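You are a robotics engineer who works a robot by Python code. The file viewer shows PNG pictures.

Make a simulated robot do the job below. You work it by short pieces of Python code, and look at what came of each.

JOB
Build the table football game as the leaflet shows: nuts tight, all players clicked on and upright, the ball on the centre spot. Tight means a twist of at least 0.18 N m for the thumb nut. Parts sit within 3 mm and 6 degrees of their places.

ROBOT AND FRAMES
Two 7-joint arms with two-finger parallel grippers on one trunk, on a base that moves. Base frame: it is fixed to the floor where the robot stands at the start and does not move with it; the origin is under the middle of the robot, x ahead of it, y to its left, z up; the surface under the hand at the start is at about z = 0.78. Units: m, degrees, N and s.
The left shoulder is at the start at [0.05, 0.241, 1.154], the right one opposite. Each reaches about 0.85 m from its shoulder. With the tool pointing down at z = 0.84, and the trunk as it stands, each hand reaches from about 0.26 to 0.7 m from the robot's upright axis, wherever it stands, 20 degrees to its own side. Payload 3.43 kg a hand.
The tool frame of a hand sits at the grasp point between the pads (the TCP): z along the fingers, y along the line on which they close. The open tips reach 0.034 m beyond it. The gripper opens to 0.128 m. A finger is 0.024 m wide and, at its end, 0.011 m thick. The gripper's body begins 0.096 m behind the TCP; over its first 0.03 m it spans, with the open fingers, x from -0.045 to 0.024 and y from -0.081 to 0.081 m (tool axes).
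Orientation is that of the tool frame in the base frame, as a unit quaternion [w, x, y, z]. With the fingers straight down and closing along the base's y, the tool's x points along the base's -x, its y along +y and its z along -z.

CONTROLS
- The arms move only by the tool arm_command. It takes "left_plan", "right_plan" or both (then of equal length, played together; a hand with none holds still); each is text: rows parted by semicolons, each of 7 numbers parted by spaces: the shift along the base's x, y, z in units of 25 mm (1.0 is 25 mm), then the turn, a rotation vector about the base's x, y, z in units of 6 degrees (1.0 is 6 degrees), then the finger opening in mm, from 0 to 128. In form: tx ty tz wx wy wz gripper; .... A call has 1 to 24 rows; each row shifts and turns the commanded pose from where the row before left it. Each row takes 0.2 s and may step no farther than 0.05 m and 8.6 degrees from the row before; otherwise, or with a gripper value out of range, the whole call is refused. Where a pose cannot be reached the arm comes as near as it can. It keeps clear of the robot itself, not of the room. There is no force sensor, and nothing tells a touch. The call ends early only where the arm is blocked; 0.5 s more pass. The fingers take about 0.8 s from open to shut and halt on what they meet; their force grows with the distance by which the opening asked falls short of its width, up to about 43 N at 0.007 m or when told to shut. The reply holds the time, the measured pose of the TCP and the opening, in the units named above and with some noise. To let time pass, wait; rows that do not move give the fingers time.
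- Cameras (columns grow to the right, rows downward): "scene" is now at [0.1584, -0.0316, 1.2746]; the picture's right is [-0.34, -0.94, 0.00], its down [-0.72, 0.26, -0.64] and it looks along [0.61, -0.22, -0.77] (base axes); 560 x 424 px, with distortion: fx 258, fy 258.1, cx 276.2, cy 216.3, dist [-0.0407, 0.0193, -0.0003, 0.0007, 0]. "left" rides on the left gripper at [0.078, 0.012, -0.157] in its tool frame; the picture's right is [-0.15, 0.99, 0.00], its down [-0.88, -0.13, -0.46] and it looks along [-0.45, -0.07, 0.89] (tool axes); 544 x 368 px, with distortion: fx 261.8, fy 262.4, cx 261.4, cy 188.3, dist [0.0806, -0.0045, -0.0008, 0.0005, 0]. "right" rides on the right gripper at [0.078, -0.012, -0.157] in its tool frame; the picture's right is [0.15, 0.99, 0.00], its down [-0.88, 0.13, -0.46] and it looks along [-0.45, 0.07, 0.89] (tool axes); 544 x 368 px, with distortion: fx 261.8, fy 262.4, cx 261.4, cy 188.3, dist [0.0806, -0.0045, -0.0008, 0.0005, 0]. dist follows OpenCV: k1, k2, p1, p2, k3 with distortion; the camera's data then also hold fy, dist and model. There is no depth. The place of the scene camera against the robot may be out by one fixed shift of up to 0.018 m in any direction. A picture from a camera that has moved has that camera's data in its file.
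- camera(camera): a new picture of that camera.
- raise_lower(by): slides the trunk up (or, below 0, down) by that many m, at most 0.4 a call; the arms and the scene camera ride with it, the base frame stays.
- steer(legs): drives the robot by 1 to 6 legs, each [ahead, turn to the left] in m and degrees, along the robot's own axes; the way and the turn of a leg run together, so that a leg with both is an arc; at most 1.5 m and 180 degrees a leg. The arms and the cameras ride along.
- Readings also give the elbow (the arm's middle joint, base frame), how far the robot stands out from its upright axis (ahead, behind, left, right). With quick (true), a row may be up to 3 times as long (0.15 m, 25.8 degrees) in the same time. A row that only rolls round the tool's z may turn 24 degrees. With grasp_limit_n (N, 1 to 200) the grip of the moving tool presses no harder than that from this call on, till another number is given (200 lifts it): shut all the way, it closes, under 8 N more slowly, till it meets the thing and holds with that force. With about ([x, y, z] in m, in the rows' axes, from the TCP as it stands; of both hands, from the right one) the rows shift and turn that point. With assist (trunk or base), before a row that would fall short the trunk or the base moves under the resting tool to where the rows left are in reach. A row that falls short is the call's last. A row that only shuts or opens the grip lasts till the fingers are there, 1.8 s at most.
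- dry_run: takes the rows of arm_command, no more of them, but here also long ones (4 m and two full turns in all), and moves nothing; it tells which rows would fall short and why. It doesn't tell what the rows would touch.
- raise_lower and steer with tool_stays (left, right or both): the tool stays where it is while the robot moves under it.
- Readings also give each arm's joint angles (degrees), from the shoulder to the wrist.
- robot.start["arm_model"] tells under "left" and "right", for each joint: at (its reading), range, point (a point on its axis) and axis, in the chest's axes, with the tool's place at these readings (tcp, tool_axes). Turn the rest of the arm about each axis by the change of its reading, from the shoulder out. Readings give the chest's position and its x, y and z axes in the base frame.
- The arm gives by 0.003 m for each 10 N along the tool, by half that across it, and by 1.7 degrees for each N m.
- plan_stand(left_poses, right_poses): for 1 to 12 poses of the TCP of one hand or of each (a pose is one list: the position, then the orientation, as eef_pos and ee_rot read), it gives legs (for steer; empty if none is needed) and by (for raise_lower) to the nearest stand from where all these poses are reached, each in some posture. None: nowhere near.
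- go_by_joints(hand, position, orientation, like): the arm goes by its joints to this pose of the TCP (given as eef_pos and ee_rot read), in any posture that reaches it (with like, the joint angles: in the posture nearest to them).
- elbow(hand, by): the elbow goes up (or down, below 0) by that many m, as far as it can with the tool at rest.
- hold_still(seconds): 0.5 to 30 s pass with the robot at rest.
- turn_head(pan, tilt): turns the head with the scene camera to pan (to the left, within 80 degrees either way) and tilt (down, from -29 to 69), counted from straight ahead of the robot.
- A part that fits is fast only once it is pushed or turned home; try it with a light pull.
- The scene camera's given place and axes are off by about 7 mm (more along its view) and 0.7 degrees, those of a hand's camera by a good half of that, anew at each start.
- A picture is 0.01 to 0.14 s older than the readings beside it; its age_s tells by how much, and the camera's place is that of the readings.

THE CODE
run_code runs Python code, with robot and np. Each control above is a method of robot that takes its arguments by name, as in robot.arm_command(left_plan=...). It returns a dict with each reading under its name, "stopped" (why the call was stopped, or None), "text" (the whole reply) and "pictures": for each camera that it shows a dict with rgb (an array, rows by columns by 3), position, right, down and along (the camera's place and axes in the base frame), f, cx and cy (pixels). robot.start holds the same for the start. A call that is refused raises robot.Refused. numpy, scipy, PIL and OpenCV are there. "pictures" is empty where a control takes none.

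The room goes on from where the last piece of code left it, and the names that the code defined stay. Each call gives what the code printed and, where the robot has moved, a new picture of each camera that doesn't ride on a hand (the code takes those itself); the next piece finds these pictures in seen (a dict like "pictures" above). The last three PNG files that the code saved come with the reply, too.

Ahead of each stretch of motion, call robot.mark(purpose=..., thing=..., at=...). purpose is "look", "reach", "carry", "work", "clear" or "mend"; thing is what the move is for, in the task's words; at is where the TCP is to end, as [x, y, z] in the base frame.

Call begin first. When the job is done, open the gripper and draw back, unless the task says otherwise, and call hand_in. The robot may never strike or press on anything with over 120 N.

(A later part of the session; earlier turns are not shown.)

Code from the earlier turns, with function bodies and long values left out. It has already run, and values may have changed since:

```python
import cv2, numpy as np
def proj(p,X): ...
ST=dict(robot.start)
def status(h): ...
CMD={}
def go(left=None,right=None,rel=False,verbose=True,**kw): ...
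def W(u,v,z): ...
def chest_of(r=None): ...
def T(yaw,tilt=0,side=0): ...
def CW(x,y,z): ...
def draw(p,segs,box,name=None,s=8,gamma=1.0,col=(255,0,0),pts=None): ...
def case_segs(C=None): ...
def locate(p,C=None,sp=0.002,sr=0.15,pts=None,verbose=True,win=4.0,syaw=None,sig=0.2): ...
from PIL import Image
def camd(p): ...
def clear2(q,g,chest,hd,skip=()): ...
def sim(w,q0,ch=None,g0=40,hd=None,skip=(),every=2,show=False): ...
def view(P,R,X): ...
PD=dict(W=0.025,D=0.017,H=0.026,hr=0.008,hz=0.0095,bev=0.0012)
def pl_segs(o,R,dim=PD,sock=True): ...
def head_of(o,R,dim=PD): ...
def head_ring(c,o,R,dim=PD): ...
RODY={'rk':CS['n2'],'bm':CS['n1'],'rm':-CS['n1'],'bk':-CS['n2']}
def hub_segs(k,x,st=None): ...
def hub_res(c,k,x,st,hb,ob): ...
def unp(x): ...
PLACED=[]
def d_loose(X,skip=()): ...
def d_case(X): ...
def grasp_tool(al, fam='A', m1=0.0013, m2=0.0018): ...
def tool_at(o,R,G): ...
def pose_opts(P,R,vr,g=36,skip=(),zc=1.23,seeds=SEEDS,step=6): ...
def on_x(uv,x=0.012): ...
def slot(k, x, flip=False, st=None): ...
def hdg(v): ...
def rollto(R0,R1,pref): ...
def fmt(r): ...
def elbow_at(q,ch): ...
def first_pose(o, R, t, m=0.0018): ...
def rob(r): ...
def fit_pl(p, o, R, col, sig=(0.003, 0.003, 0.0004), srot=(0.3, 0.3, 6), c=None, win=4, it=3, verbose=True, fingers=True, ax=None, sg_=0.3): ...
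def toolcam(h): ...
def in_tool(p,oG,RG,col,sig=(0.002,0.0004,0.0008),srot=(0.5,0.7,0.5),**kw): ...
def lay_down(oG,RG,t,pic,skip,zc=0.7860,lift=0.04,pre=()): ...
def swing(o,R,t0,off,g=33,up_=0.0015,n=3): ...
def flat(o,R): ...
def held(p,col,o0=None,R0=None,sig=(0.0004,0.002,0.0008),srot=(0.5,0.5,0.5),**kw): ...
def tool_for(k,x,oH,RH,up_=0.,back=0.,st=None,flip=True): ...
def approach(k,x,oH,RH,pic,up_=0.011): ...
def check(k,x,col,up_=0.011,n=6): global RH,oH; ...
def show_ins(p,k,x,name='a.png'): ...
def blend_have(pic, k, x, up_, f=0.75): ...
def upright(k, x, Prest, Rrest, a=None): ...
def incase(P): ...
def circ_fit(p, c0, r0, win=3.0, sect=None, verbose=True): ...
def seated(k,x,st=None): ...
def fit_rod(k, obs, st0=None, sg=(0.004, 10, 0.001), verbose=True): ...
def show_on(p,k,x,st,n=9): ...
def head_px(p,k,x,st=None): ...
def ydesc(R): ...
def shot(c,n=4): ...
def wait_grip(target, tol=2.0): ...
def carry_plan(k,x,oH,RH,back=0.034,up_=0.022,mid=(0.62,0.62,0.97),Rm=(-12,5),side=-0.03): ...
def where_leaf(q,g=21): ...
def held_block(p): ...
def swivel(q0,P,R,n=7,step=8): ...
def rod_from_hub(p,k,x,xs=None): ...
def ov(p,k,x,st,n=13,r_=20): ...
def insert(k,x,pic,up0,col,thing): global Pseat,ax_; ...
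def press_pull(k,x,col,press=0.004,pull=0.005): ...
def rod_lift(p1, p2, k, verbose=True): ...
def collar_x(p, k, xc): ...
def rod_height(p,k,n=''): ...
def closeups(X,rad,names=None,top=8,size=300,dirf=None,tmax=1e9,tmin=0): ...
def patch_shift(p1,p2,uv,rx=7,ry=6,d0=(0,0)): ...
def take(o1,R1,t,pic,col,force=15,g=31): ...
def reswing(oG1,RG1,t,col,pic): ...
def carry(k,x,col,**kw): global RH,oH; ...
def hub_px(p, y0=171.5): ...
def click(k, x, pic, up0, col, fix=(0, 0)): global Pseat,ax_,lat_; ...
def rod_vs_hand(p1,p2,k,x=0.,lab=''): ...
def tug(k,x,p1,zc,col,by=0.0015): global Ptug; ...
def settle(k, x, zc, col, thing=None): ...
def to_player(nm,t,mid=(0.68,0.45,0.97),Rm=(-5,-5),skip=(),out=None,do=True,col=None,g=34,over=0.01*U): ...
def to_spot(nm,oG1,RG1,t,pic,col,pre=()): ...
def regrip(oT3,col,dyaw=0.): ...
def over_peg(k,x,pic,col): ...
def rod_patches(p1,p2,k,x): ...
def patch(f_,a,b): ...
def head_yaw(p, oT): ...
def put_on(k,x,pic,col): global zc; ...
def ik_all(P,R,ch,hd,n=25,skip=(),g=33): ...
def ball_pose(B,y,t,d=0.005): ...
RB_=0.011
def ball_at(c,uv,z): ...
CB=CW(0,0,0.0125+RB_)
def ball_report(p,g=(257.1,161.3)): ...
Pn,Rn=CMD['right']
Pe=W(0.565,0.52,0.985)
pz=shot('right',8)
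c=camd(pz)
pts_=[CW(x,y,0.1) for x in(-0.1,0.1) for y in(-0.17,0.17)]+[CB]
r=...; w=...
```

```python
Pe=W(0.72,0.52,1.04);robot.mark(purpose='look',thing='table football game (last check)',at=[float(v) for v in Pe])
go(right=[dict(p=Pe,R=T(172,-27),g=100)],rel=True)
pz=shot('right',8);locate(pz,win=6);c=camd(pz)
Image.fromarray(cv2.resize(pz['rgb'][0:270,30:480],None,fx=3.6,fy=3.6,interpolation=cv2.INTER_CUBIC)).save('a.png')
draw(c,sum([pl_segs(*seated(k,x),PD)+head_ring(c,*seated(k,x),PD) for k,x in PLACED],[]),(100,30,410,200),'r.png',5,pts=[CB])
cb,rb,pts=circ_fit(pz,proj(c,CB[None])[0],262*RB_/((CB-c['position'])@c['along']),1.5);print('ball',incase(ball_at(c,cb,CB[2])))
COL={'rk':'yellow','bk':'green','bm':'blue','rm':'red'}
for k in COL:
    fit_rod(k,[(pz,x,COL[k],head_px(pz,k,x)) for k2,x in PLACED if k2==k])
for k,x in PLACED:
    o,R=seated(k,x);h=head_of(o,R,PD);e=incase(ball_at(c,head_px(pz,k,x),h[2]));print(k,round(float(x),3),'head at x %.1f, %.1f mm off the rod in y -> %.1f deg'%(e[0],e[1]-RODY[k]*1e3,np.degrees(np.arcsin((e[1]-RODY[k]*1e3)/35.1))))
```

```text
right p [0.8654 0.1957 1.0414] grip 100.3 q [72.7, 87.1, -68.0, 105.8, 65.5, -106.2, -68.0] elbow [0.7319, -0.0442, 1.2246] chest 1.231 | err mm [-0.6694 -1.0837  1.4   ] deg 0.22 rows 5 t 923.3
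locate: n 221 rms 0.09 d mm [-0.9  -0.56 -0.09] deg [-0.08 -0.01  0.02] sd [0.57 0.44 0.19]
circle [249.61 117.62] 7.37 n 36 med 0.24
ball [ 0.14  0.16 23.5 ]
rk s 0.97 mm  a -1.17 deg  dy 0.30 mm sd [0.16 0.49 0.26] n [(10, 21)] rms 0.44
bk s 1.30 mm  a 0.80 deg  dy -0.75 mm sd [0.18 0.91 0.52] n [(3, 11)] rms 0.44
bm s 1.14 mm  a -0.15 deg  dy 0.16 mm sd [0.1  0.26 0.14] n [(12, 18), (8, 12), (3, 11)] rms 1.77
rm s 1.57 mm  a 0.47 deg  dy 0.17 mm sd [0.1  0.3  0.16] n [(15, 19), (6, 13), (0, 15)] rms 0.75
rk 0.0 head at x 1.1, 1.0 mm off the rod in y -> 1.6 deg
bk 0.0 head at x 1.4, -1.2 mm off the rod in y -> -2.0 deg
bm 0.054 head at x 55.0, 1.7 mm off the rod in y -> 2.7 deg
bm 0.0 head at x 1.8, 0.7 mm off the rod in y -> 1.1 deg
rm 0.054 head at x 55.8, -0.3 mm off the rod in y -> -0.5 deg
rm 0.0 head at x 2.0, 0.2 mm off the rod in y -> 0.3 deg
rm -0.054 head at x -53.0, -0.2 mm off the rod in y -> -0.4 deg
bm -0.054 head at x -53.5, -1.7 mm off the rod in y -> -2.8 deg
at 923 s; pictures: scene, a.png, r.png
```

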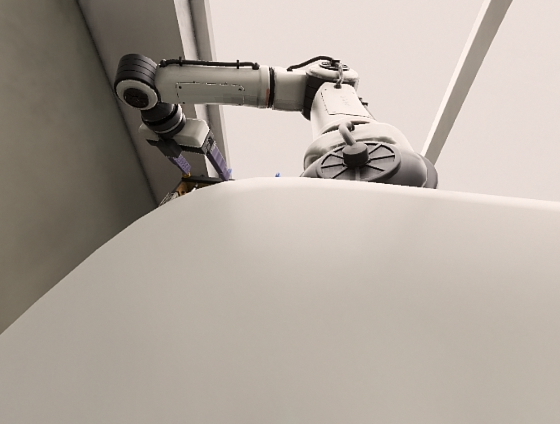

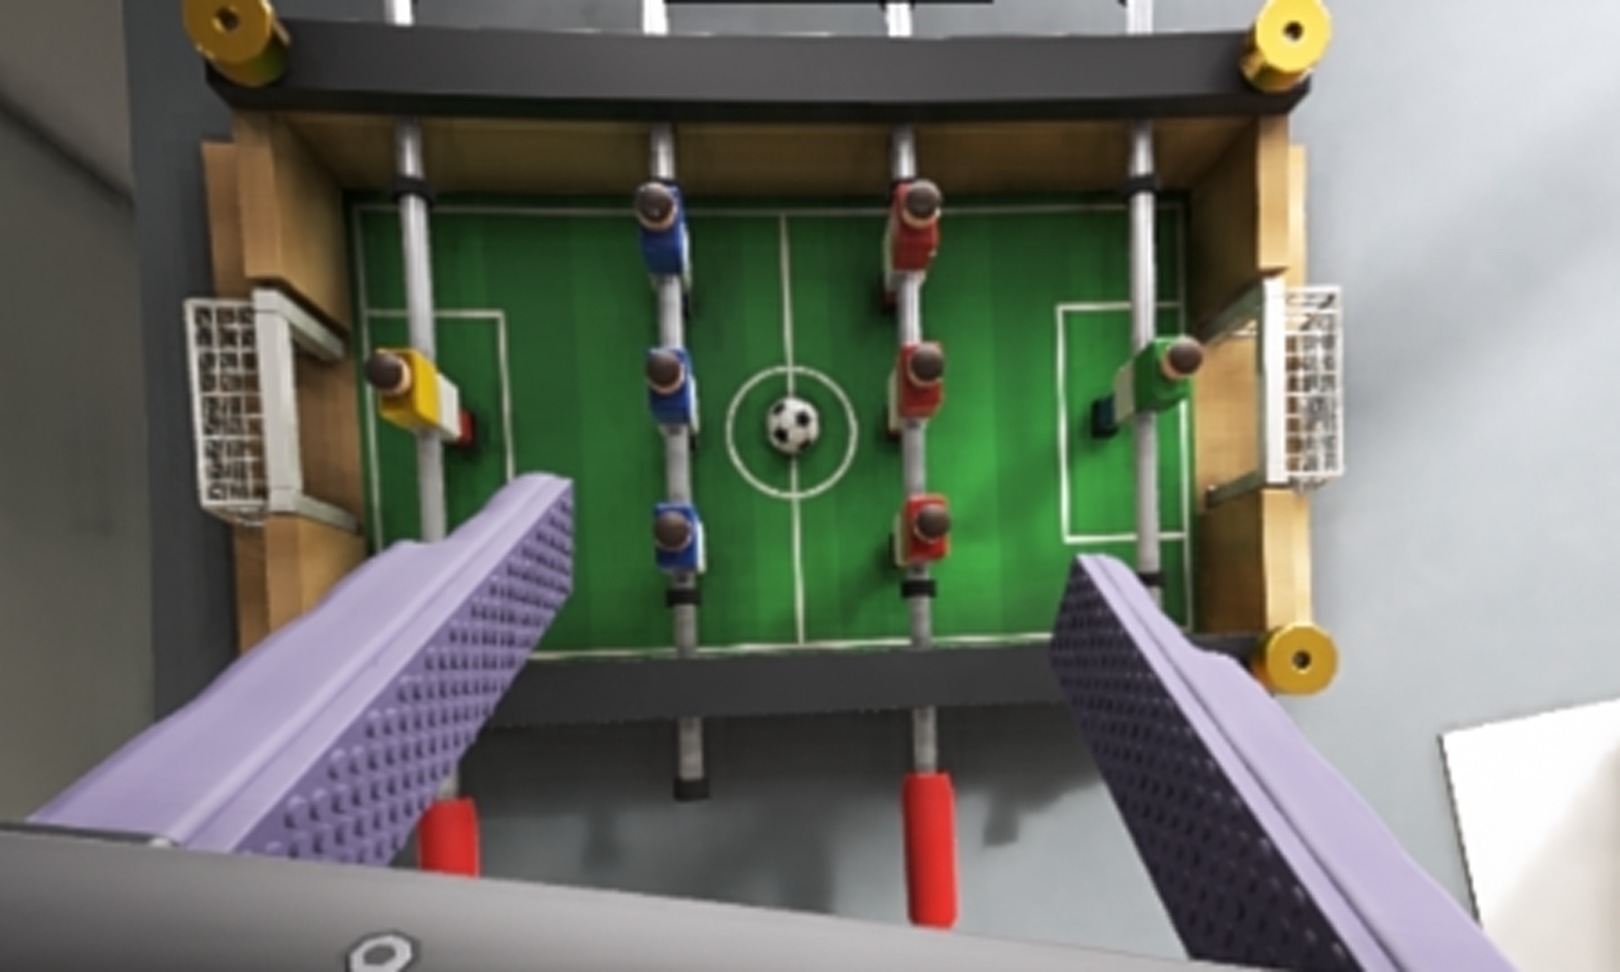

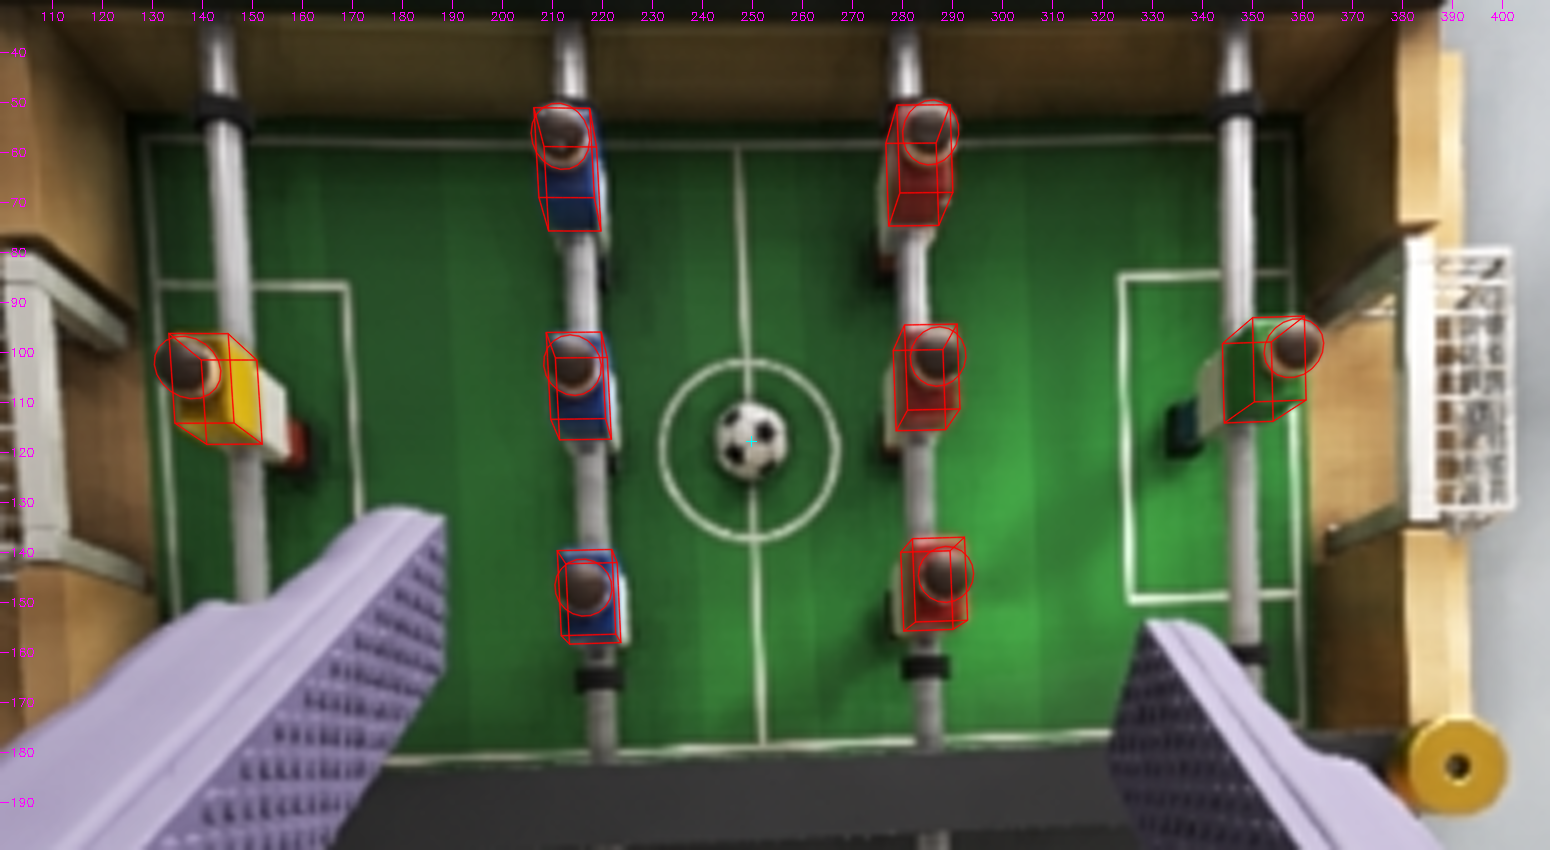

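```python
print(status('left'));print(status('right'));ch,hd=chest_of();print({k:round(float(v),3) for k,v in clear2(np.array(ST['right_joint angles']),100,ch,hd).items()})
pz2=shot('right',4);print('ball still',patch_shift(pz,pz2,cb,6,6)[0].round(2))
```

```text
left p [0.0343 0.4828 1.1044] grip 128.1 q [107.2, 76.4, -82.8, 133.3, 109.8, -104.4, -20.3] elbow [-0.25, 0.4237, 1.2615] chest 1.231
right p [0.8654 0.1957 1.0414] grip 100.3 q [72.7, 87.1, -68.0, 105.8, 65.5, -106.2, -68.0] elbow [0.7319, -0.0442, 1.2246] chest 1.231
{'leaf': 0.123, 'fleaf': 0.252, 'table': 0.327, 'ftable': 0.227, 'case': 0.241, 'fcase': 0.144, 'wall': 0.354, 'rods': 0.252, 'frods': 0.156, 'loose': 0.248, 'floose': 0.123}
ball still [ 0. -0.]
at 923 s; pictures: none, as the robot has not moved
```

Request:
hand_in()

```text
Handed in.
```

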